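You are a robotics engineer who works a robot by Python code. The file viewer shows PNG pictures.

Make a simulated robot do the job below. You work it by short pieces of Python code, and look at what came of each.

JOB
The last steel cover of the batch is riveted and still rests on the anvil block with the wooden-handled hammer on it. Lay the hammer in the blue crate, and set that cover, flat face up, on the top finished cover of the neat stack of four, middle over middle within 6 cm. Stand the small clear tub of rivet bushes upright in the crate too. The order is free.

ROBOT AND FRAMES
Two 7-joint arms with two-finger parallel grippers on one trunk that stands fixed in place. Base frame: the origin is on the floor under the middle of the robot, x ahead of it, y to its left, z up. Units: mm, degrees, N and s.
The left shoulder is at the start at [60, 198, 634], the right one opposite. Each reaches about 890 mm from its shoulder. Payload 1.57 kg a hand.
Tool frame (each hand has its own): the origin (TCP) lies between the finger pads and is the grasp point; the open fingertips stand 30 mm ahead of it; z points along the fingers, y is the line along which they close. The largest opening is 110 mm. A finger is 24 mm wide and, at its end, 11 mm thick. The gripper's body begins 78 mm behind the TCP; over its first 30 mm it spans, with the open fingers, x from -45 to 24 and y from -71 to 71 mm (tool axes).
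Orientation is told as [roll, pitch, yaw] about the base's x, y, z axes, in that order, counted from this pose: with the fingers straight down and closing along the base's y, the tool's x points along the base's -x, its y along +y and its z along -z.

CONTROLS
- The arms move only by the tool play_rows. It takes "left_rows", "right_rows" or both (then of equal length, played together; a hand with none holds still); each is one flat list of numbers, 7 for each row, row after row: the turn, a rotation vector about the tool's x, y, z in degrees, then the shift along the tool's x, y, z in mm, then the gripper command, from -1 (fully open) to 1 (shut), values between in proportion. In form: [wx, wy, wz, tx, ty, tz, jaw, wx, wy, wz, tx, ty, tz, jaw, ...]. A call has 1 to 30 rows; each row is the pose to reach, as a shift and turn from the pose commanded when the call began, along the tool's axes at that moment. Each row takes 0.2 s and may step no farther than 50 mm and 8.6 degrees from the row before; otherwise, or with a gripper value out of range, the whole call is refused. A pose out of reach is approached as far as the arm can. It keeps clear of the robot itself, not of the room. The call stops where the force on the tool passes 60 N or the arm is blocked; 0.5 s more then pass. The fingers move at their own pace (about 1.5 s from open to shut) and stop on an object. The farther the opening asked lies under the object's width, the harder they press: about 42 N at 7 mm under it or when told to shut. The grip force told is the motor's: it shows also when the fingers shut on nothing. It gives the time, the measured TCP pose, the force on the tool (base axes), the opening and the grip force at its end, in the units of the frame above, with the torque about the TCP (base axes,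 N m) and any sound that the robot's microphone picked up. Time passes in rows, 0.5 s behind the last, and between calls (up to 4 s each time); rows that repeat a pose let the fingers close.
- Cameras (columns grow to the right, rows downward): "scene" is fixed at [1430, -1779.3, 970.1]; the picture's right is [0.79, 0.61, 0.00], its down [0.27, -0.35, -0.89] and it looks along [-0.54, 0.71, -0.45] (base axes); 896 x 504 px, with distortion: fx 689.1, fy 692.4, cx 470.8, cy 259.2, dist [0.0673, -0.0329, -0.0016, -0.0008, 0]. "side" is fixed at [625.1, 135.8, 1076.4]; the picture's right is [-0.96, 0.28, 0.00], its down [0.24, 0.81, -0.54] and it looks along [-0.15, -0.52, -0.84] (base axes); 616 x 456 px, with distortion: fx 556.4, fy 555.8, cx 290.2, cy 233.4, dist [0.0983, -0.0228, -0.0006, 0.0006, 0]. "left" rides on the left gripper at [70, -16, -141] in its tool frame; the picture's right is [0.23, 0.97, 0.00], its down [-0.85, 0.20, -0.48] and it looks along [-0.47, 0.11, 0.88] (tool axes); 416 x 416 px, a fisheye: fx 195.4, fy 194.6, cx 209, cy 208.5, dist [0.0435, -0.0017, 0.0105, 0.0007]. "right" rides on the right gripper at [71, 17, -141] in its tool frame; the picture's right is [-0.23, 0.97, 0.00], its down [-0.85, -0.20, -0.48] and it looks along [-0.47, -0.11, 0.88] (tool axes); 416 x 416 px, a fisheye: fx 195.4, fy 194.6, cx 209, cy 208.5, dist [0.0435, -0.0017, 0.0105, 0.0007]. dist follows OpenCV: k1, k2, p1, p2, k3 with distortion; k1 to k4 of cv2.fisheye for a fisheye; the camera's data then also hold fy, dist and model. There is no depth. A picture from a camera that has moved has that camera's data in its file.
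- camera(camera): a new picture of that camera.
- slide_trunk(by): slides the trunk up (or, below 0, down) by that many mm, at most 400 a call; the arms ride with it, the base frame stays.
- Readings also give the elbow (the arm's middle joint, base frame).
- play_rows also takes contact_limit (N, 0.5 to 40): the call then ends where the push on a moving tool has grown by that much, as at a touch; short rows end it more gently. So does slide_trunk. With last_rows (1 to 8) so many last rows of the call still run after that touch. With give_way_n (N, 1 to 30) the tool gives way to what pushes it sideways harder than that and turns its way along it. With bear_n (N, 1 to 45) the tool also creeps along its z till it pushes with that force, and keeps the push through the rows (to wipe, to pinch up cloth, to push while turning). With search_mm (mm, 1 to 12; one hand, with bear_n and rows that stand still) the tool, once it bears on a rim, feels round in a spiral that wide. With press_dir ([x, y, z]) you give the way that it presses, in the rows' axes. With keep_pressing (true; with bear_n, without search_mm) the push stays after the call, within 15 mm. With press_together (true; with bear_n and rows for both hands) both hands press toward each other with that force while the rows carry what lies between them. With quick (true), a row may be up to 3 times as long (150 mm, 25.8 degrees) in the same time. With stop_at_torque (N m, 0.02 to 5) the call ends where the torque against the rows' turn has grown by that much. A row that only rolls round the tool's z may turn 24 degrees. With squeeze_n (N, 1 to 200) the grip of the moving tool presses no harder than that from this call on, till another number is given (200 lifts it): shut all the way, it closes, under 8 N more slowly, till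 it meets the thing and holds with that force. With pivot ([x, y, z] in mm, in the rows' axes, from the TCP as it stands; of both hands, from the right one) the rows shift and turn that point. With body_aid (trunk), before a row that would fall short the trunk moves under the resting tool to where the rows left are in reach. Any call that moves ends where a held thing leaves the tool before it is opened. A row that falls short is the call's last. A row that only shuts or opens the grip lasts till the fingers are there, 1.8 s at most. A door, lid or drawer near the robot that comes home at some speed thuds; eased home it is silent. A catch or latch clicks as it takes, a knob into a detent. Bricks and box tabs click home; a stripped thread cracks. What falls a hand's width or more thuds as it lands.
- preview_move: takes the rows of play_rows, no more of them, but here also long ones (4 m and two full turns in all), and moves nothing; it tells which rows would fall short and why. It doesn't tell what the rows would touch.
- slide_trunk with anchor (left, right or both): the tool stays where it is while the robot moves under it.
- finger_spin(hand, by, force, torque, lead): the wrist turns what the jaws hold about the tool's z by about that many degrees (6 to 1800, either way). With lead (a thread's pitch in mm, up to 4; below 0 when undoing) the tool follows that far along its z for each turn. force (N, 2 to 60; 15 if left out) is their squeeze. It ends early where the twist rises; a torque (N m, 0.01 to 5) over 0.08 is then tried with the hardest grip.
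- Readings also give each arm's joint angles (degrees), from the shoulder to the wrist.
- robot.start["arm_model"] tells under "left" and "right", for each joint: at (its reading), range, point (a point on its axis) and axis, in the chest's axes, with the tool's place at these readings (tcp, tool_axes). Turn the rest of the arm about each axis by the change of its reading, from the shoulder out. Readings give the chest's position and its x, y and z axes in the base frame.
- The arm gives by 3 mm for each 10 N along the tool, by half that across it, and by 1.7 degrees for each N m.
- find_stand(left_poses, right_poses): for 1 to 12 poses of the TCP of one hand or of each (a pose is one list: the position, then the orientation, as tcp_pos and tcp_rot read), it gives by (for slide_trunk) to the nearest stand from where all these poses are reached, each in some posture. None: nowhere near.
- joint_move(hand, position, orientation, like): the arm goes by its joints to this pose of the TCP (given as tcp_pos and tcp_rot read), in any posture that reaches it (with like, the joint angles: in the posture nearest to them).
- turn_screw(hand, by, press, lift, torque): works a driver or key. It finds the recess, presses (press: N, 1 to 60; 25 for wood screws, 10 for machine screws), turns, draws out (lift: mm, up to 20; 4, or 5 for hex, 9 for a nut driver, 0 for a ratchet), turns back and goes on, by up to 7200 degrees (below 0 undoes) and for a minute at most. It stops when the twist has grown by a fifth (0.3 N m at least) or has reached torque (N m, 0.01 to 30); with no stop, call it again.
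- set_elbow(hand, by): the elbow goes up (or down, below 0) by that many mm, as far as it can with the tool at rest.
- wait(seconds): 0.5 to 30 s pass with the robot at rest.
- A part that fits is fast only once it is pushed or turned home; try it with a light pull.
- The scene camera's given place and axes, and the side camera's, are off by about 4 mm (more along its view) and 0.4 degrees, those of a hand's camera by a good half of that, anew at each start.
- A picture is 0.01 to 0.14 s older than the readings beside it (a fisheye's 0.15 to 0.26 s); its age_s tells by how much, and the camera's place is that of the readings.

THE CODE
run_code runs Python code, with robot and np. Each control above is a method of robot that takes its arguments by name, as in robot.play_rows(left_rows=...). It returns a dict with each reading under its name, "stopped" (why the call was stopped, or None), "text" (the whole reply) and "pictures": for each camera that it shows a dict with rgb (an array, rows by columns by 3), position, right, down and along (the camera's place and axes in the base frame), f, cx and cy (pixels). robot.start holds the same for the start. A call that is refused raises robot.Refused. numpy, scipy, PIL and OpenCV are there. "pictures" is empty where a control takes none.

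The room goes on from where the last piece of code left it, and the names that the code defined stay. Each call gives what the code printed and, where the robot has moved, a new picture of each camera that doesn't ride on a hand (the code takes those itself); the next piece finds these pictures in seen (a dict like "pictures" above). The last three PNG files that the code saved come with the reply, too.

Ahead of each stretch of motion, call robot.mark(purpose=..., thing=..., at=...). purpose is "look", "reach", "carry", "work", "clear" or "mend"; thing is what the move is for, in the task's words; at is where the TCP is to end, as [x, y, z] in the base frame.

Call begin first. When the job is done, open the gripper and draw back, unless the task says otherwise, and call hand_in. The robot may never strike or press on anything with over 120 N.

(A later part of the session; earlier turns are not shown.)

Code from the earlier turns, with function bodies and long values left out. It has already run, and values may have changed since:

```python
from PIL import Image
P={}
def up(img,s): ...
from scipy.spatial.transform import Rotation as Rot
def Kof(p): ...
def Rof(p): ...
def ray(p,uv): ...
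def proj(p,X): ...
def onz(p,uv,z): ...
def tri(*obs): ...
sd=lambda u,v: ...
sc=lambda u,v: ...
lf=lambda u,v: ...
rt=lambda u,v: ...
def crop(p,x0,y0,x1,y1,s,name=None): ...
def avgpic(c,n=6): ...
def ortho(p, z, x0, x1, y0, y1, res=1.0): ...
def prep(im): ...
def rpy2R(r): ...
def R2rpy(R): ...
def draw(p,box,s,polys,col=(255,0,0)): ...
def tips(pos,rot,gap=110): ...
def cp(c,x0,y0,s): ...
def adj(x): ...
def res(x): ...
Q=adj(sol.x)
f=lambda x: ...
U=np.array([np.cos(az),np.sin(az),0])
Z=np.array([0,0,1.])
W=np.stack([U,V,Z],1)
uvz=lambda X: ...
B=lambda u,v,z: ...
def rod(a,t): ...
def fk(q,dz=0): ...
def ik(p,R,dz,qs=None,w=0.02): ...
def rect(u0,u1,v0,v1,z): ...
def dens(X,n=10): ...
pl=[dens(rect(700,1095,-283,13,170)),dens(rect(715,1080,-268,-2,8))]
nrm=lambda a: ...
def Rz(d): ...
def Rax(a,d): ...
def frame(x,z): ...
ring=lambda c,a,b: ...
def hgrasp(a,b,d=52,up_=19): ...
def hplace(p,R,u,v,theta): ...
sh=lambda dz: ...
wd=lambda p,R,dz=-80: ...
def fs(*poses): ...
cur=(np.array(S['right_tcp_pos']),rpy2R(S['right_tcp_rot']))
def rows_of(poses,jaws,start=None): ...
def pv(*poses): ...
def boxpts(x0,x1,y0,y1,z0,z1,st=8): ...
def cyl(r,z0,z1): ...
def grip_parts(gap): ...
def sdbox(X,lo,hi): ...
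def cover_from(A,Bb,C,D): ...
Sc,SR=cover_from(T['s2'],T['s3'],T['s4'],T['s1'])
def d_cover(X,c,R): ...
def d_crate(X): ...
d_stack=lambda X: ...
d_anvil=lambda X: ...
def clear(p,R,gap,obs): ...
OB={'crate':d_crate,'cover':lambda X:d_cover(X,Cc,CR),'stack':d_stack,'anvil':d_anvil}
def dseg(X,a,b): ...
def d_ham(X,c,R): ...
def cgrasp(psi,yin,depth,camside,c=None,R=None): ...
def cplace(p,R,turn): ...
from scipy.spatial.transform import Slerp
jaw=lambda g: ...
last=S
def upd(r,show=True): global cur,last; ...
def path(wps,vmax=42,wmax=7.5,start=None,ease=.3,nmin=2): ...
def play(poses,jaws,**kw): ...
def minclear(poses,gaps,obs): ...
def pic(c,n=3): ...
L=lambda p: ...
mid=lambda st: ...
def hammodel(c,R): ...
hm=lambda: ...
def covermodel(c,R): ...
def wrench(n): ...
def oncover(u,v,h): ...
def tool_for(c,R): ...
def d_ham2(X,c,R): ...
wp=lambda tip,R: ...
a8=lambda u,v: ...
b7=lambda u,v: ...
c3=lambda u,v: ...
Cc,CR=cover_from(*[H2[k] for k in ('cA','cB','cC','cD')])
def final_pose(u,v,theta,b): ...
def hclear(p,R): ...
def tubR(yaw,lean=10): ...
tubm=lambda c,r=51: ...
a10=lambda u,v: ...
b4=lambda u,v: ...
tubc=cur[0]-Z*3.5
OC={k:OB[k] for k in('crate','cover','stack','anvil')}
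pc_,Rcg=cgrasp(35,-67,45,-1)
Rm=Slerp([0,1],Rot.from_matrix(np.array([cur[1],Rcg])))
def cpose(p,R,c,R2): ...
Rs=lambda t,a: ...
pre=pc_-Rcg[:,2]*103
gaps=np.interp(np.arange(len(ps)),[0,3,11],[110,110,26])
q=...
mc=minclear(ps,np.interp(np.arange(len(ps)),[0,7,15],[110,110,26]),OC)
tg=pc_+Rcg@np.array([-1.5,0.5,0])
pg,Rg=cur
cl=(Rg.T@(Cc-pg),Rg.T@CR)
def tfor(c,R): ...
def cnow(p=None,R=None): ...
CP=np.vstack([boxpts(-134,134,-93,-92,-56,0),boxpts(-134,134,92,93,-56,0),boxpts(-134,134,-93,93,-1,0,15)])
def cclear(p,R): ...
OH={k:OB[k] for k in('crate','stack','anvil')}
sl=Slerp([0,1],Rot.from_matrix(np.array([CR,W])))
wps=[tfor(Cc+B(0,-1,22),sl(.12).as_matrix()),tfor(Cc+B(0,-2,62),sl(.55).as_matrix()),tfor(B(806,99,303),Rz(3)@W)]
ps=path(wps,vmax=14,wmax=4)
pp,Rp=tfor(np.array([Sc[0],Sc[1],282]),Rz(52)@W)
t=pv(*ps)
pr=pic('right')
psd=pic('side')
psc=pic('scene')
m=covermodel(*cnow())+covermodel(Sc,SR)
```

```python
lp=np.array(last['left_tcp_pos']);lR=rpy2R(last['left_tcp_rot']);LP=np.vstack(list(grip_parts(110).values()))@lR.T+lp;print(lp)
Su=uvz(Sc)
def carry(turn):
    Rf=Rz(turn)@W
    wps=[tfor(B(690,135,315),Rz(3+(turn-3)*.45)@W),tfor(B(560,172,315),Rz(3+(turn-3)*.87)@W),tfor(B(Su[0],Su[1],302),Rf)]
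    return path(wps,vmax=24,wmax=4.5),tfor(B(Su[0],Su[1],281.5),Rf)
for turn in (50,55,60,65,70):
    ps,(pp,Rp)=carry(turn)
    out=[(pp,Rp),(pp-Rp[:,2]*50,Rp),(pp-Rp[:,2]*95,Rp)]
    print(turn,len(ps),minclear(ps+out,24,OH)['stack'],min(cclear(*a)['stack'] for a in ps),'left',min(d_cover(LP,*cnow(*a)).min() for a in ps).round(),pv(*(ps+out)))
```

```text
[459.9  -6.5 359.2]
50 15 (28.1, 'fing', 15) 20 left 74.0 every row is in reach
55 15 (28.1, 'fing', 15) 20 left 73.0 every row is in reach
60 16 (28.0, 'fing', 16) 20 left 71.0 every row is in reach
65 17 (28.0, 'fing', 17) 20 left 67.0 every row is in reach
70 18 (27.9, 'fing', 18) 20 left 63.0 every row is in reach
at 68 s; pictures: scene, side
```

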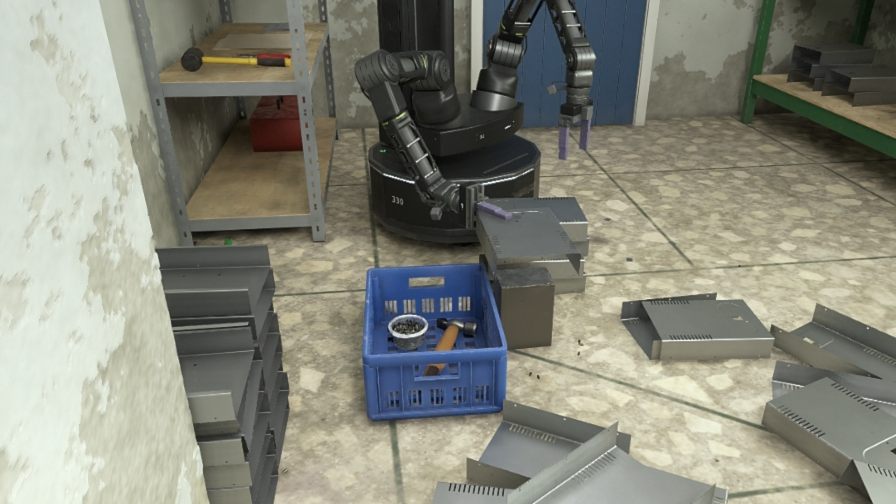

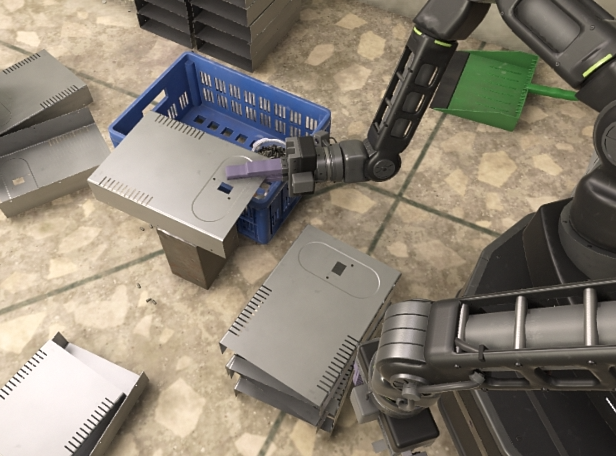

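```python
ps,(pp,Rp)=carry(63)
robot.mark(purpose='carry',thing='last steel cover',at=L(pp))
play(ps,1);print('err',uvz(cur[0]-ps[-1][0]),Rot.from_matrix(cur[1]@Rp.T).as_rotvec(degrees=True),cnow()[0]-Sc,cnow()[1][:,2]*100)
pr=pic('right');psd=pic('side');psc=pic('scene')
m=covermodel(*cnow())+covermodel(Sc,SR)
Image.fromarray(np.hstack([draw(psc,(420,120,620,300),5,m),draw(psd,(170,156,470,456),3,m)])).save('b.png')
Image.fromarray(draw(pr,(0,0,416,300),3,m)).save('a.png')
```

```text
time_s: 71.9
right_tcp_pos: [392.2, -299.3, 301.2]
right_tcp_rot: [-89.6, 0.3, 141.7]
right_contact_force: [-0.2, -0.5, -5.4]
right_torque: [-0.29, 0.35, 0.0]
right_finger_gap: 1.8
right_finger_force: 42.2
right_joint angles: [81.1, 52.7, 20.0, 110.9, -128.6, -70.9, -78.3]
right_elbow: [112.0, -498.8, 614.5]
right joints allow a turn about the tool's z of: [250.0, -120.0]
trunk travel left (down, up): [-2.0, 588.0]
chest position: [0.8, -0.7, 555.7] 
uvz [487.1  78.5 301.2]
err [-0.4  0.8 -2. ] [-0.4 -0.2 -0.3] [ 0.5  0.5 74.5] [ -0.3   0.7 100. ]
at 72 s; pictures: scene, side, b.png, a.png
```

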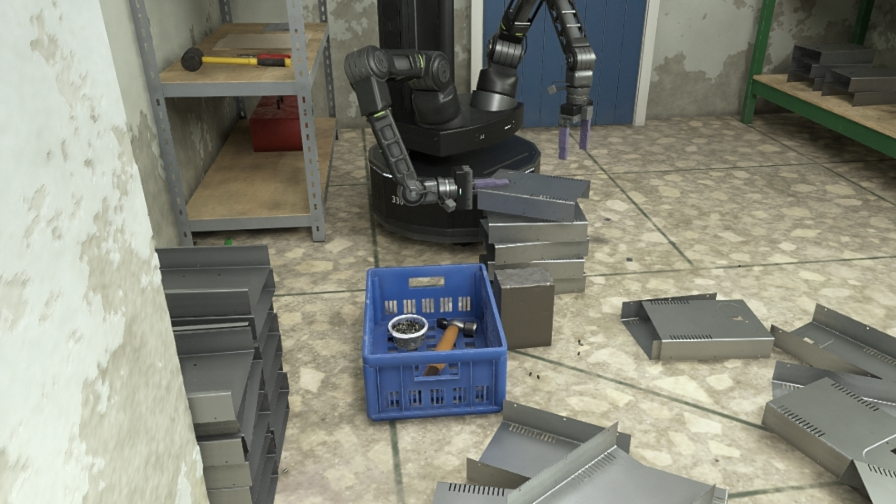

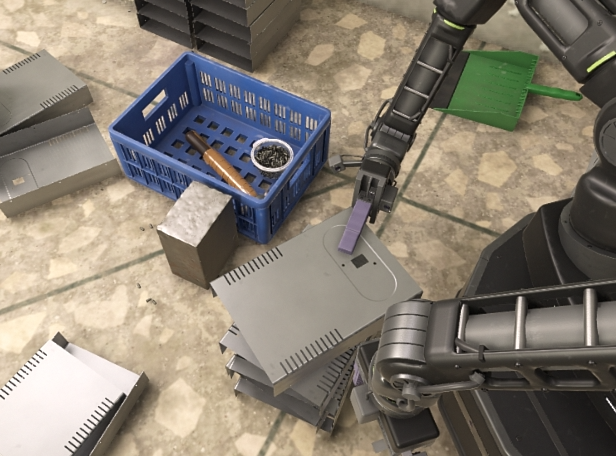

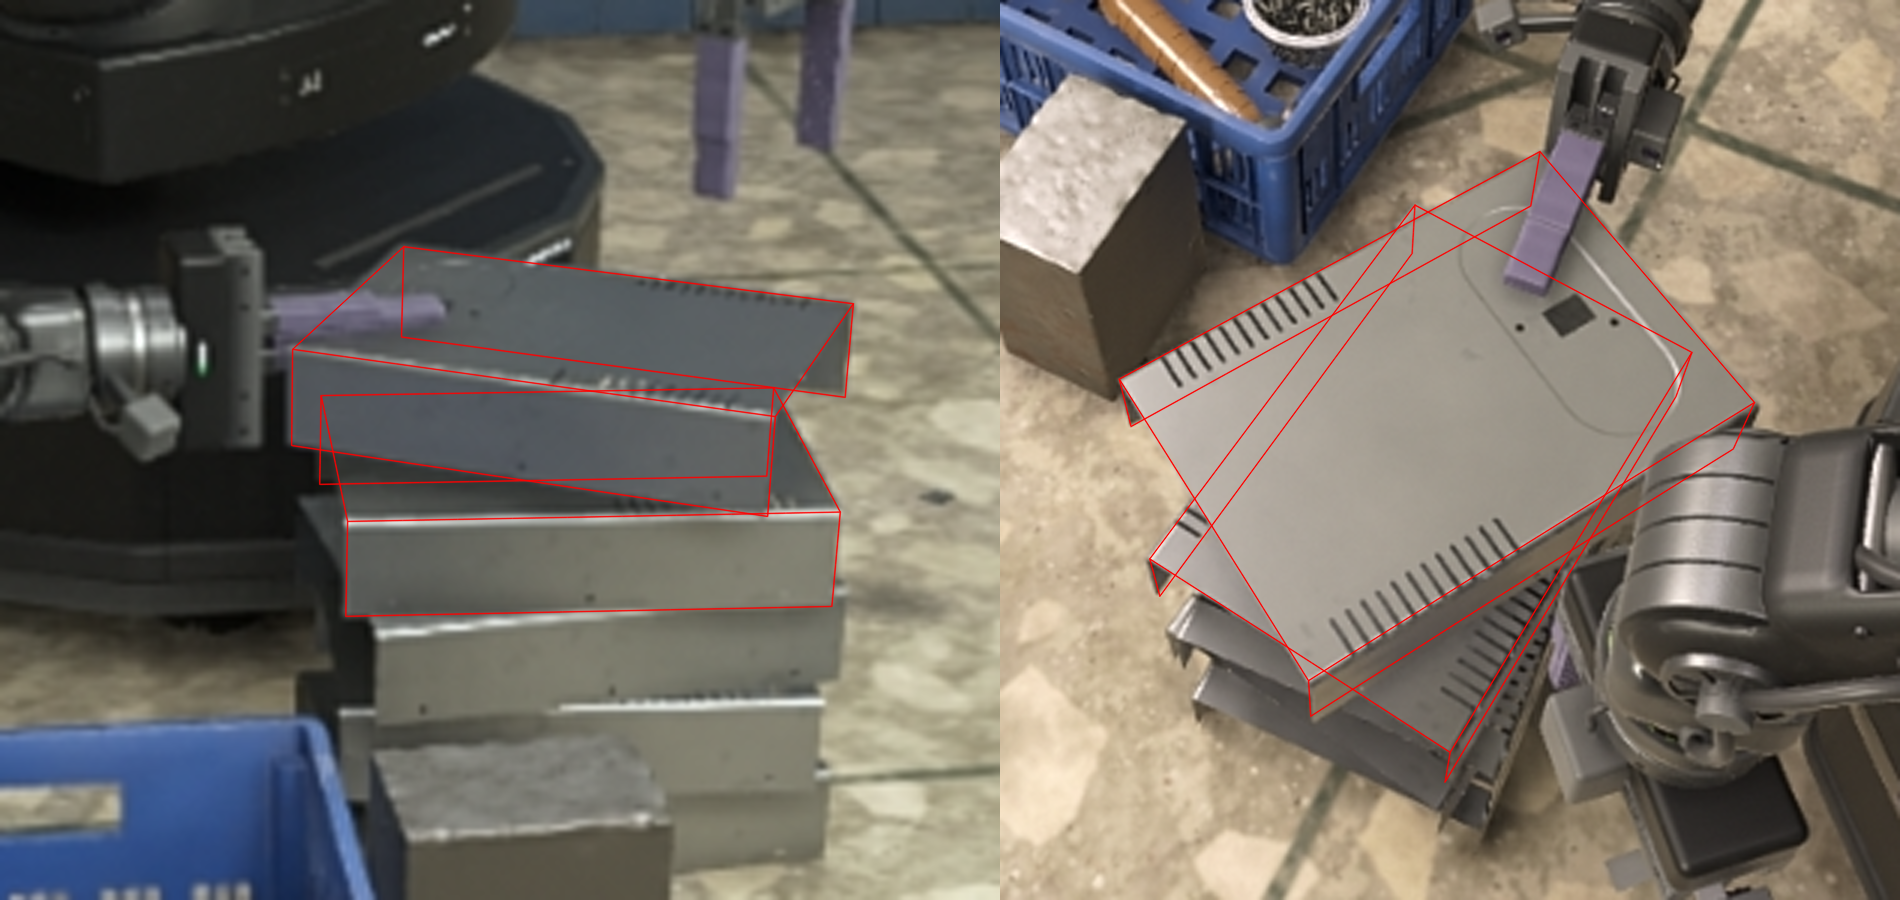

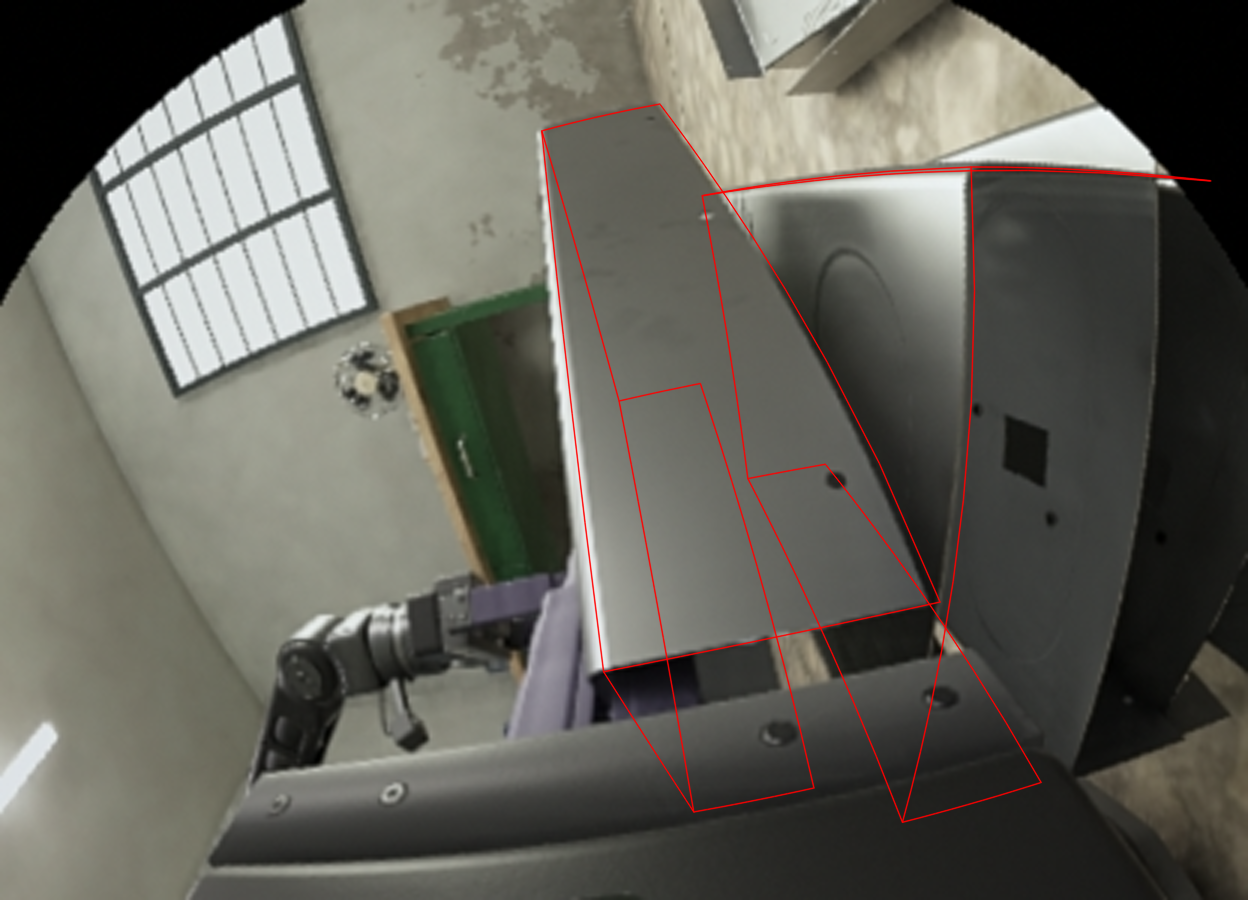

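```python
play(path([(pp-Z*4,Rp)],vmax=3.5),1,contact_limit=4.5);print('err',uvz(cur[0]-pp),cnow()[0]-Sc,cnow()[1][:,2]*100)
pr=pic('right');psd=pic('side');psc=pic('scene')
m=covermodel(*cnow())+covermodel(Sc,SR)
Image.fromarray(np.hstack([draw(psc,(420,120,620,300),5,m),draw(psd,(170,156,470,456),3,m)])).save('b.png')
crop(pr,0,0,416,300,3,'a.png')
```

```text
time_s: 74.2
right_tcp_pos: [391.7, -299.6, 284.1]
right_tcp_rot: [-90.0, -0.1, 141.8]
right_contact_force: [-0.2, 0.3, -3.1]
right_torque: [-0.31, 0.26, 0.02]
right_finger_gap: 1.8
right_finger_force: 42.3
right_joint angles: [80.5, 55.9, 19.0, 108.1, -129.3, -71.4, -78.6]
right_elbow: [115.2, -501.3, 601.2]
right joints allow a turn about the tool's z of: [250.0, -120.0]
trunk travel left (down, up): [-2.0, 588.0]
chest position: [0.8, -0.6, 555.7]
stopped in row 9 (right hand): the force on the tool changed by as much as was asked; the commanded pose now lies on the row's line, as far along as the tool got 
uvz [487.   77.9 284.1]
err [-0.6  0.2  1.4] [-0.1  0.3 58. ] [ -0.2  -0.3 100. ]
at 74 s; pictures: scene, side, b.png, a.png
```

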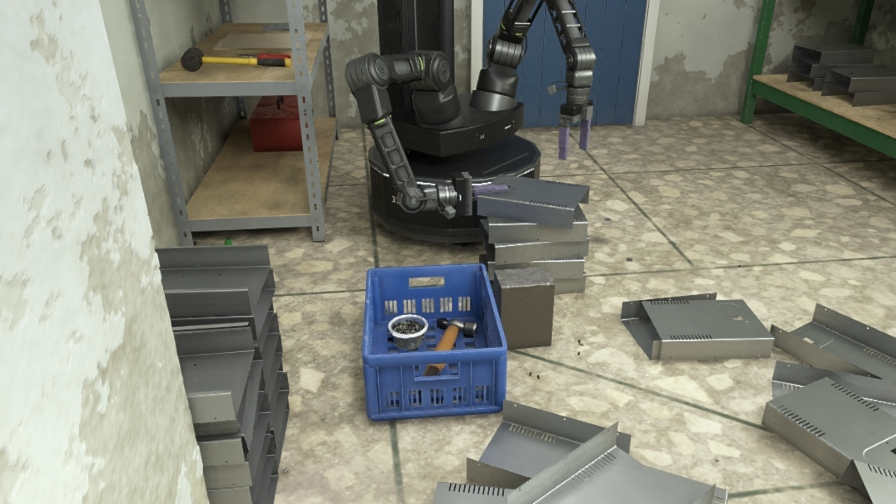

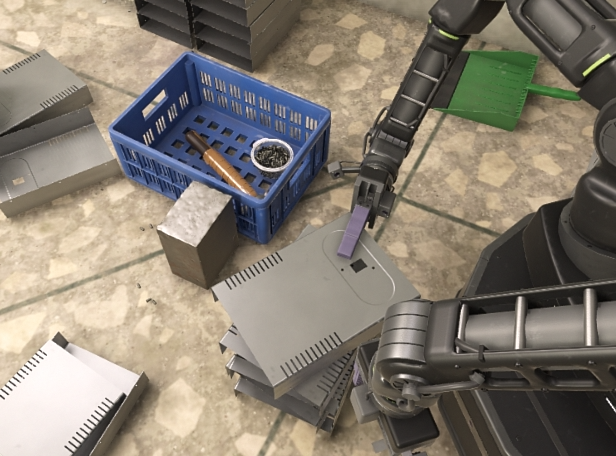

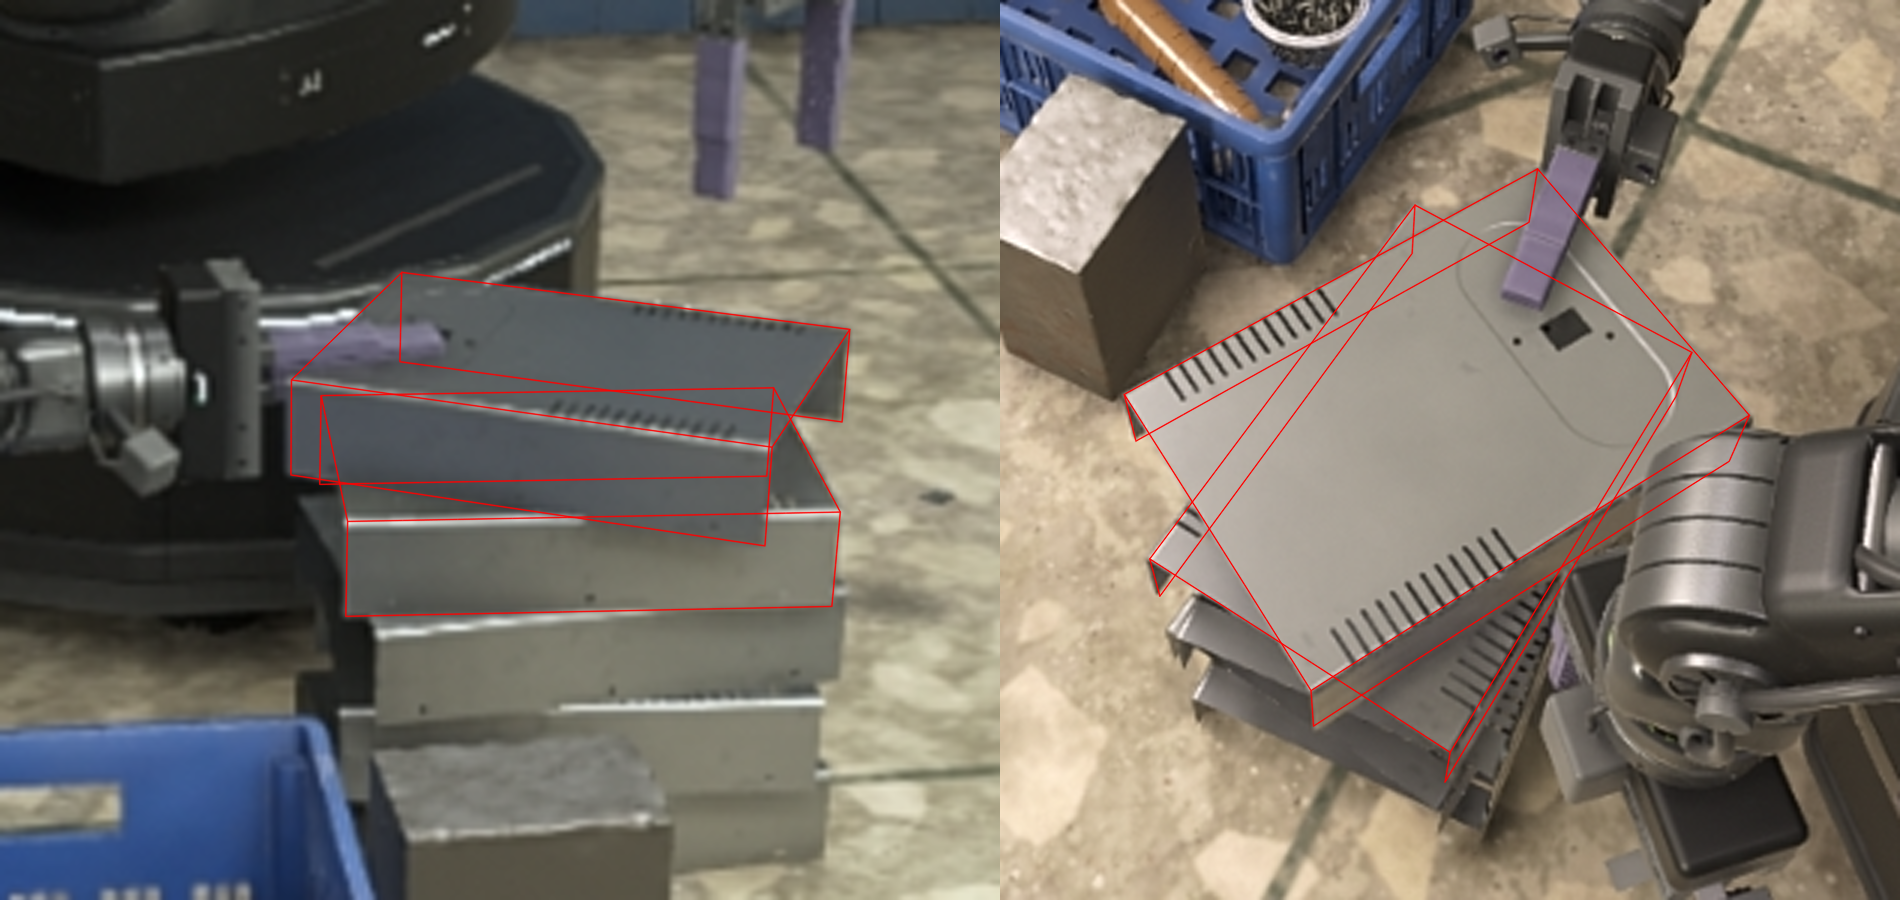

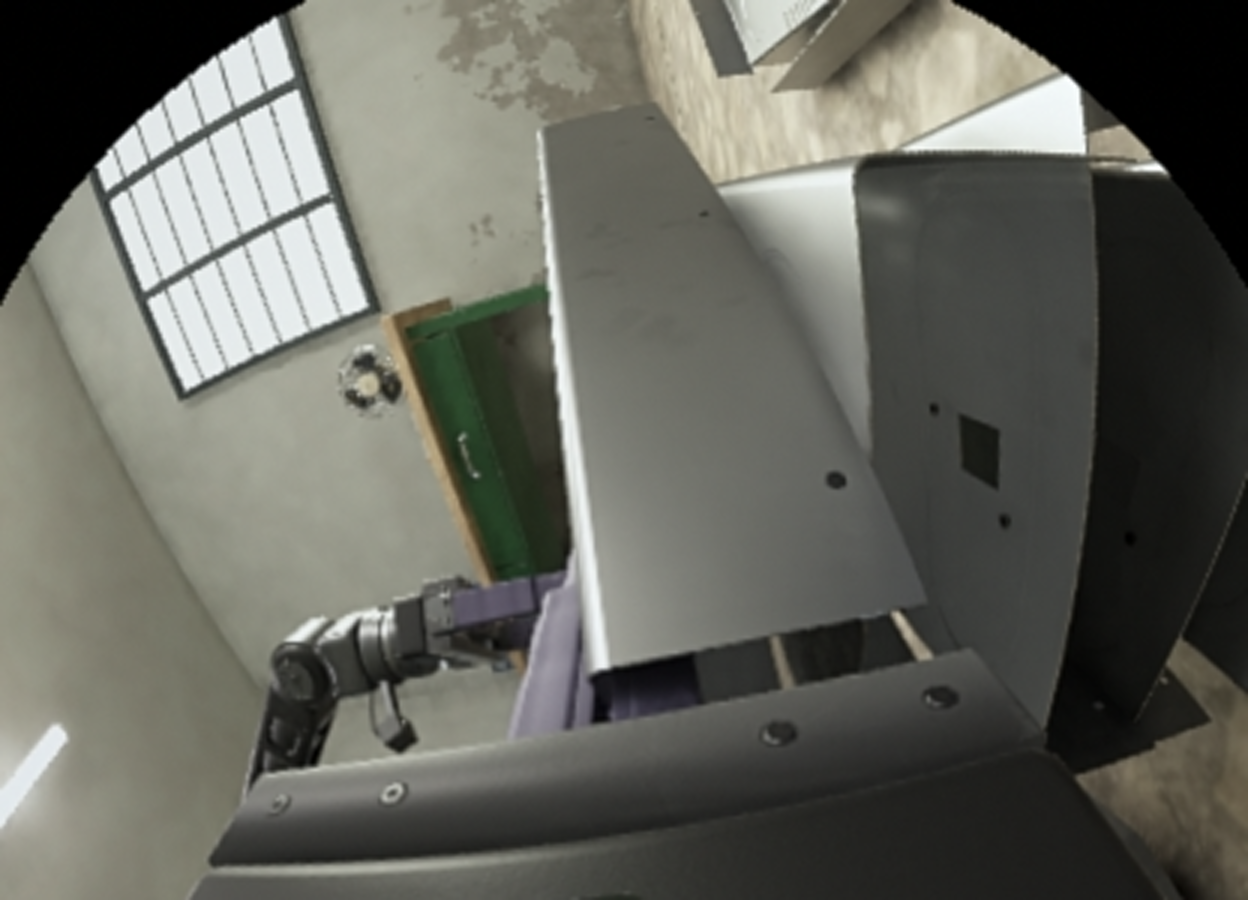

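```python
Cf,Rf=cnow();Cf=Cf-Z*1
p0,R0_=cur
out1=(p0-R0_[:,2]*50-R0_[:,0]*1,R0_);out2=(p0-R0_[:,2]*100-R0_[:,0]*2,R0_)
Re=Rz(-8)@Rax(R0_[:,0],-18)@R0_;out3=(p0-R0_[:,2]*175+Z*45,Re)
print(Re[:,2]*100)
ps=path([out1,out2,out3],vmax=24,wmax=6)
OF={'cover':lambda X:d_cover(X,Cf,Rf),'stack':d_stack,'crate':d_crate}
gaps=[30 if (p0-p)@R0_[:,2]<125 else 110 for p,R in ps]
mc=minclear(ps,gaps,OF);t=pv(*ps);print(len(ps),mc,t,gaps)
assert 'every row' in t and min(v[0] for v in mc.values())>5
robot.mark(purpose='clear',thing='last steel cover',at=L(out3[0]))
play([cur],jaw(30))
assert last['right_finger_gap']>22 and np.linalg.norm(last['right_contact_force'])<2
play(ps,[jaw(g) for g in gaps])
pr=pic('right');psd=pic('side');psc=pic('scene')
m=covermodel(Cf,Rf)+covermodel(Sc,SR)
Image.fromarray(np.hstack([draw(psc,(420,120,620,300),5,m),draw(psd,(170,156,470,456),3,m)])).save('b.png')
Image.fromarray(np.hstack([draw(psc,(350,240,530,420),5,[pl[0]]),draw(psd,(100,40,340,265),4,[pl[0]])])).save('a.png')
d1=np.abs(psc['rgb'].astype(int)-P['scene']['rgb']).max(2);d2=np.abs(psd['rgb'].astype(int)-P['side']['rgb']).max(2)
Image.fromarray(np.clip(np.hstack([d1,np.pad(d2,((0,48),(0,0)))])*3,0,255).astype(np.uint8)).save('c.png')
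```

```text
[ 68.6  65.9 -30.9]
11 {'cover': (8.5, 'fing', 0), 'stack': (26.3, 'fing', 0), 'crate': (112.6, 'cam', 4)} every row is in reach [30, 30, 30, 30, 30, 30, 110, 110, 110, 110, 110]
time_s: 75.0
right_tcp_pos: [391.9, -299.3, 283.7]
right_tcp_rot: [-90.0, -0.2, 141.8]
right_contact_force: [-0.3, 0.6, 0.7]
right_mean force: [0.39, 0.09, -1.18]
right_torque: [0.0, 0.0, 0.0]
right_finger_gap: 29.9
right_finger_force: 0.1
right_joint angles: [80.5, 56.0, 19.0, 108.0, -129.3, -71.4, -78.6]
right_elbow: [118.3, -500.1, 598.3]
right joints allow a turn about the tool's z of: [250.0, -120.0]
trunk travel left (down, up): [-2.0, 588.0]
chest position: [0.7, -0.6, 555.8] 
uvz [486.9  78.2 283.7]
time_s: 77.7
right_tcp_pos: [285.2, -436.6, 327.8]
right_tcp_rot: [-71.6, -0.1, 134.0]
right_contact_force: [0.6, 0.1, 0.0]
right_torque: [-0.02, 0.03, -0.05]
right_finger_gap: 110.1
right_finger_force: 0.2
right_joint angles: [100.5, 34.4, 22.1, 109.7, -140.0, -74.2, -66.8]
right_elbow: [33.3, -468.6, 706.7]
right joints allow a turn about the tool's z of: [240.0, -120.0]
trunk travel left (down, up): [-2.0, 588.0]
chest position: [0.5, -0.7, 555.7] 
uvz [513.  -93.7 327.8]
at 78 s; pictures: scene, side, b.png, a.png, c.png
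```

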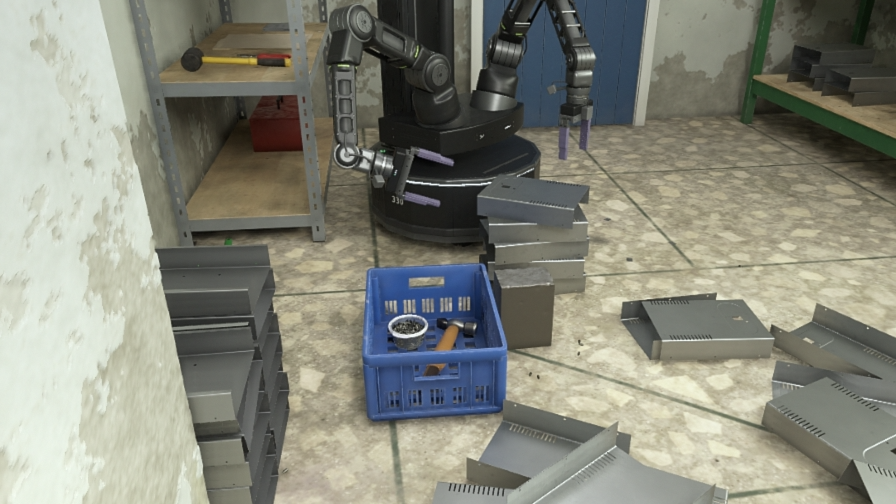

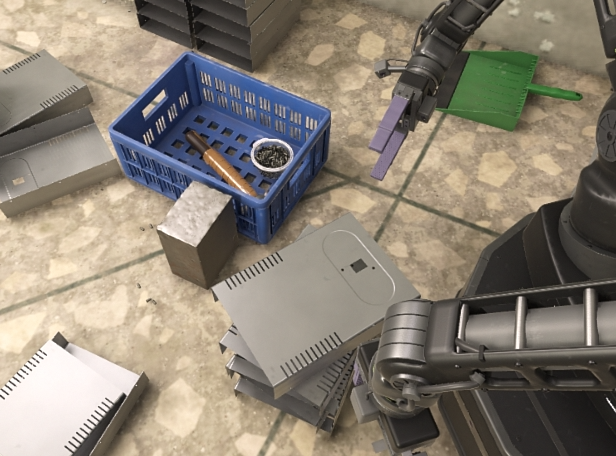

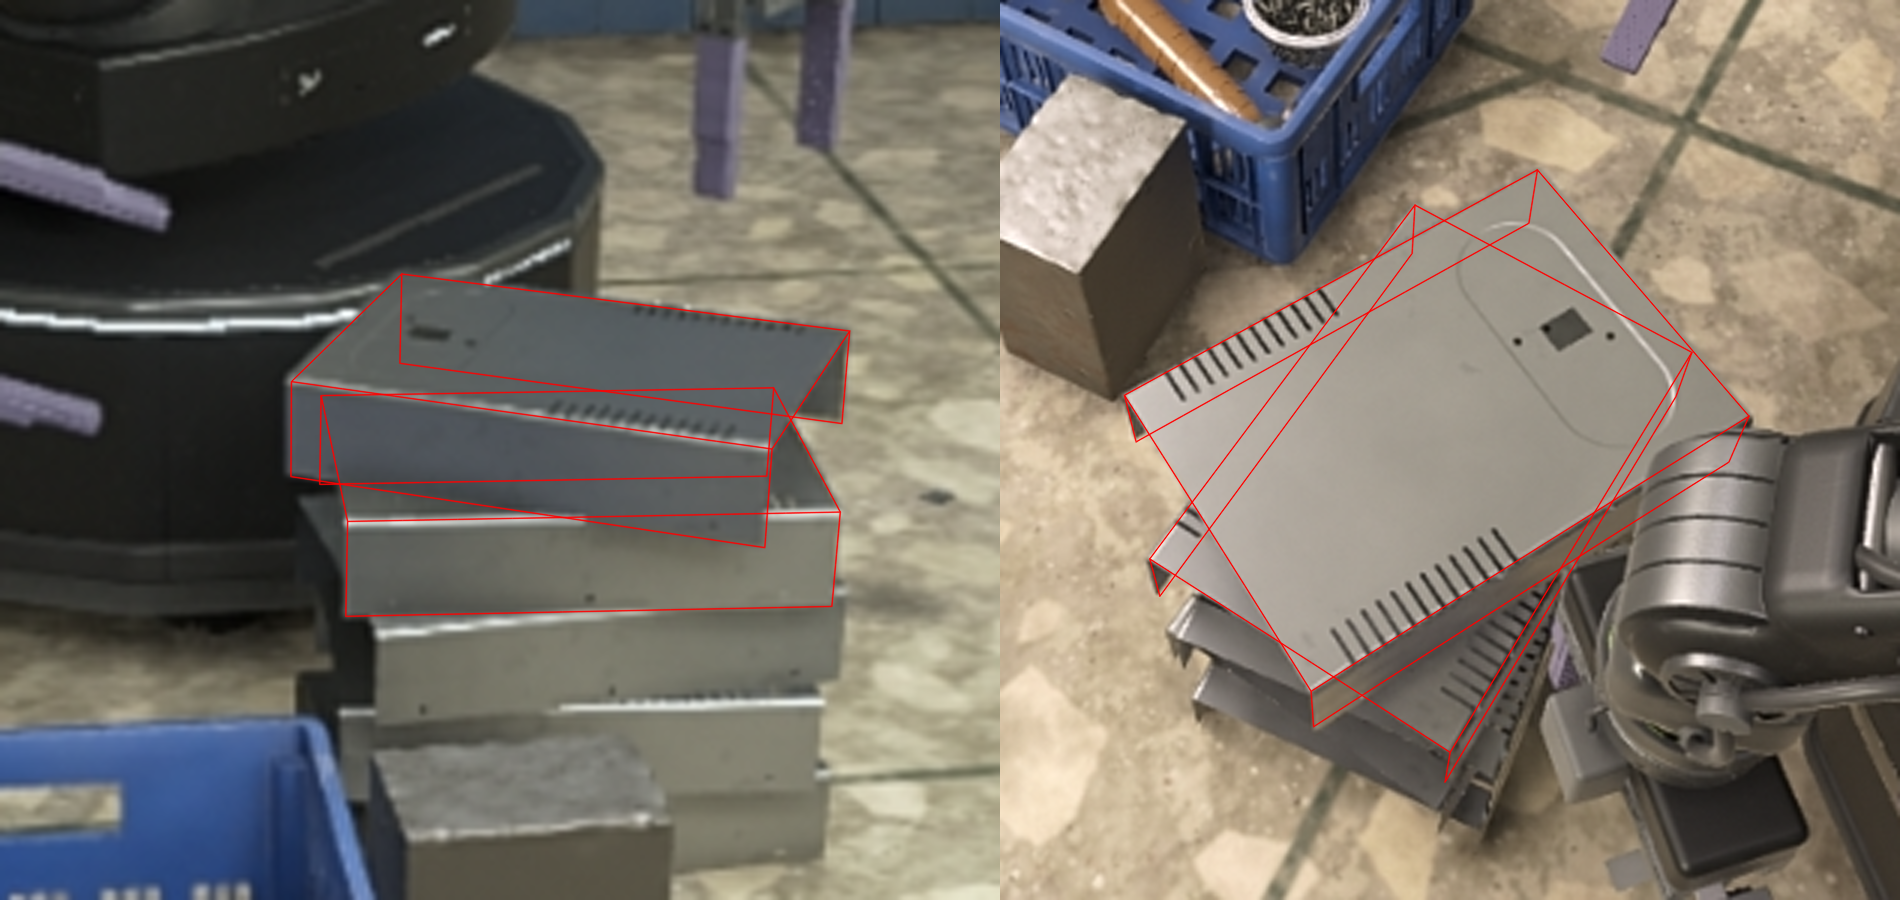

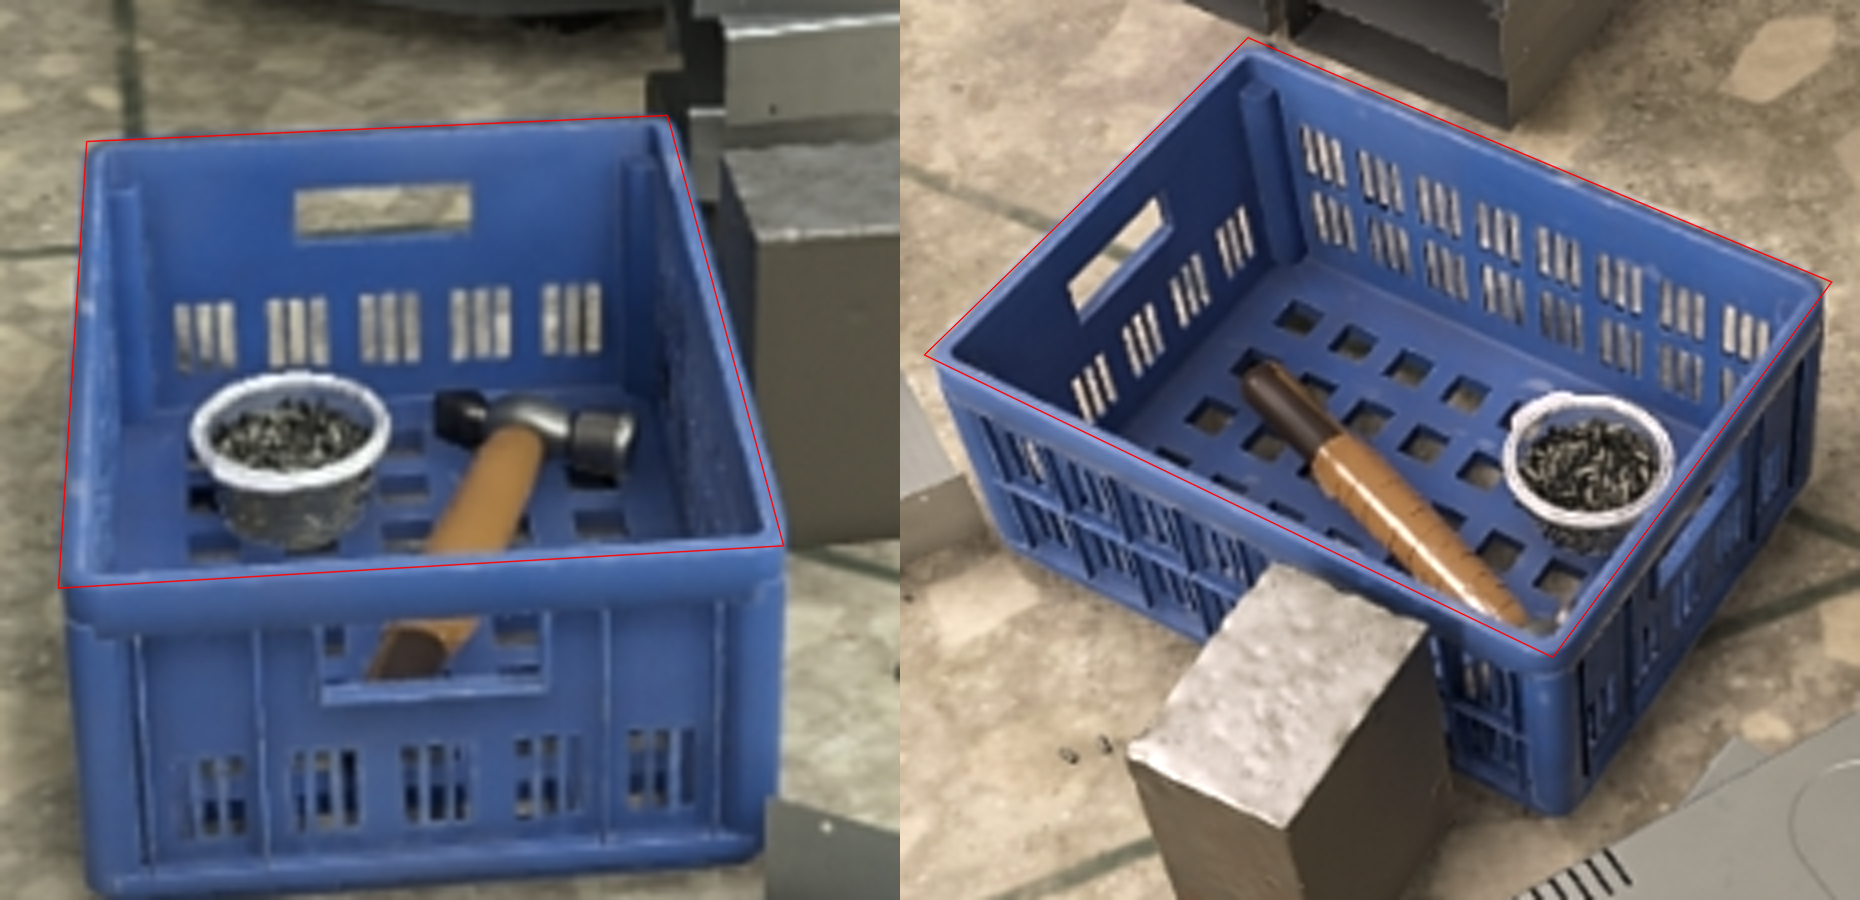

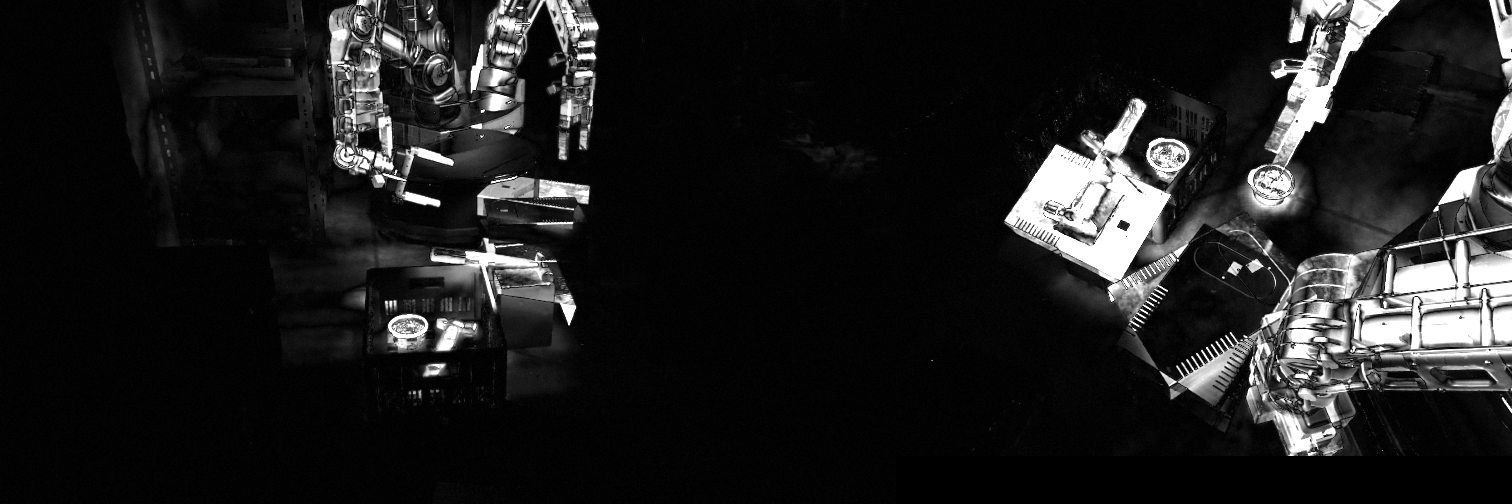

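Request:
hand_in()

```text
Handed in.
```

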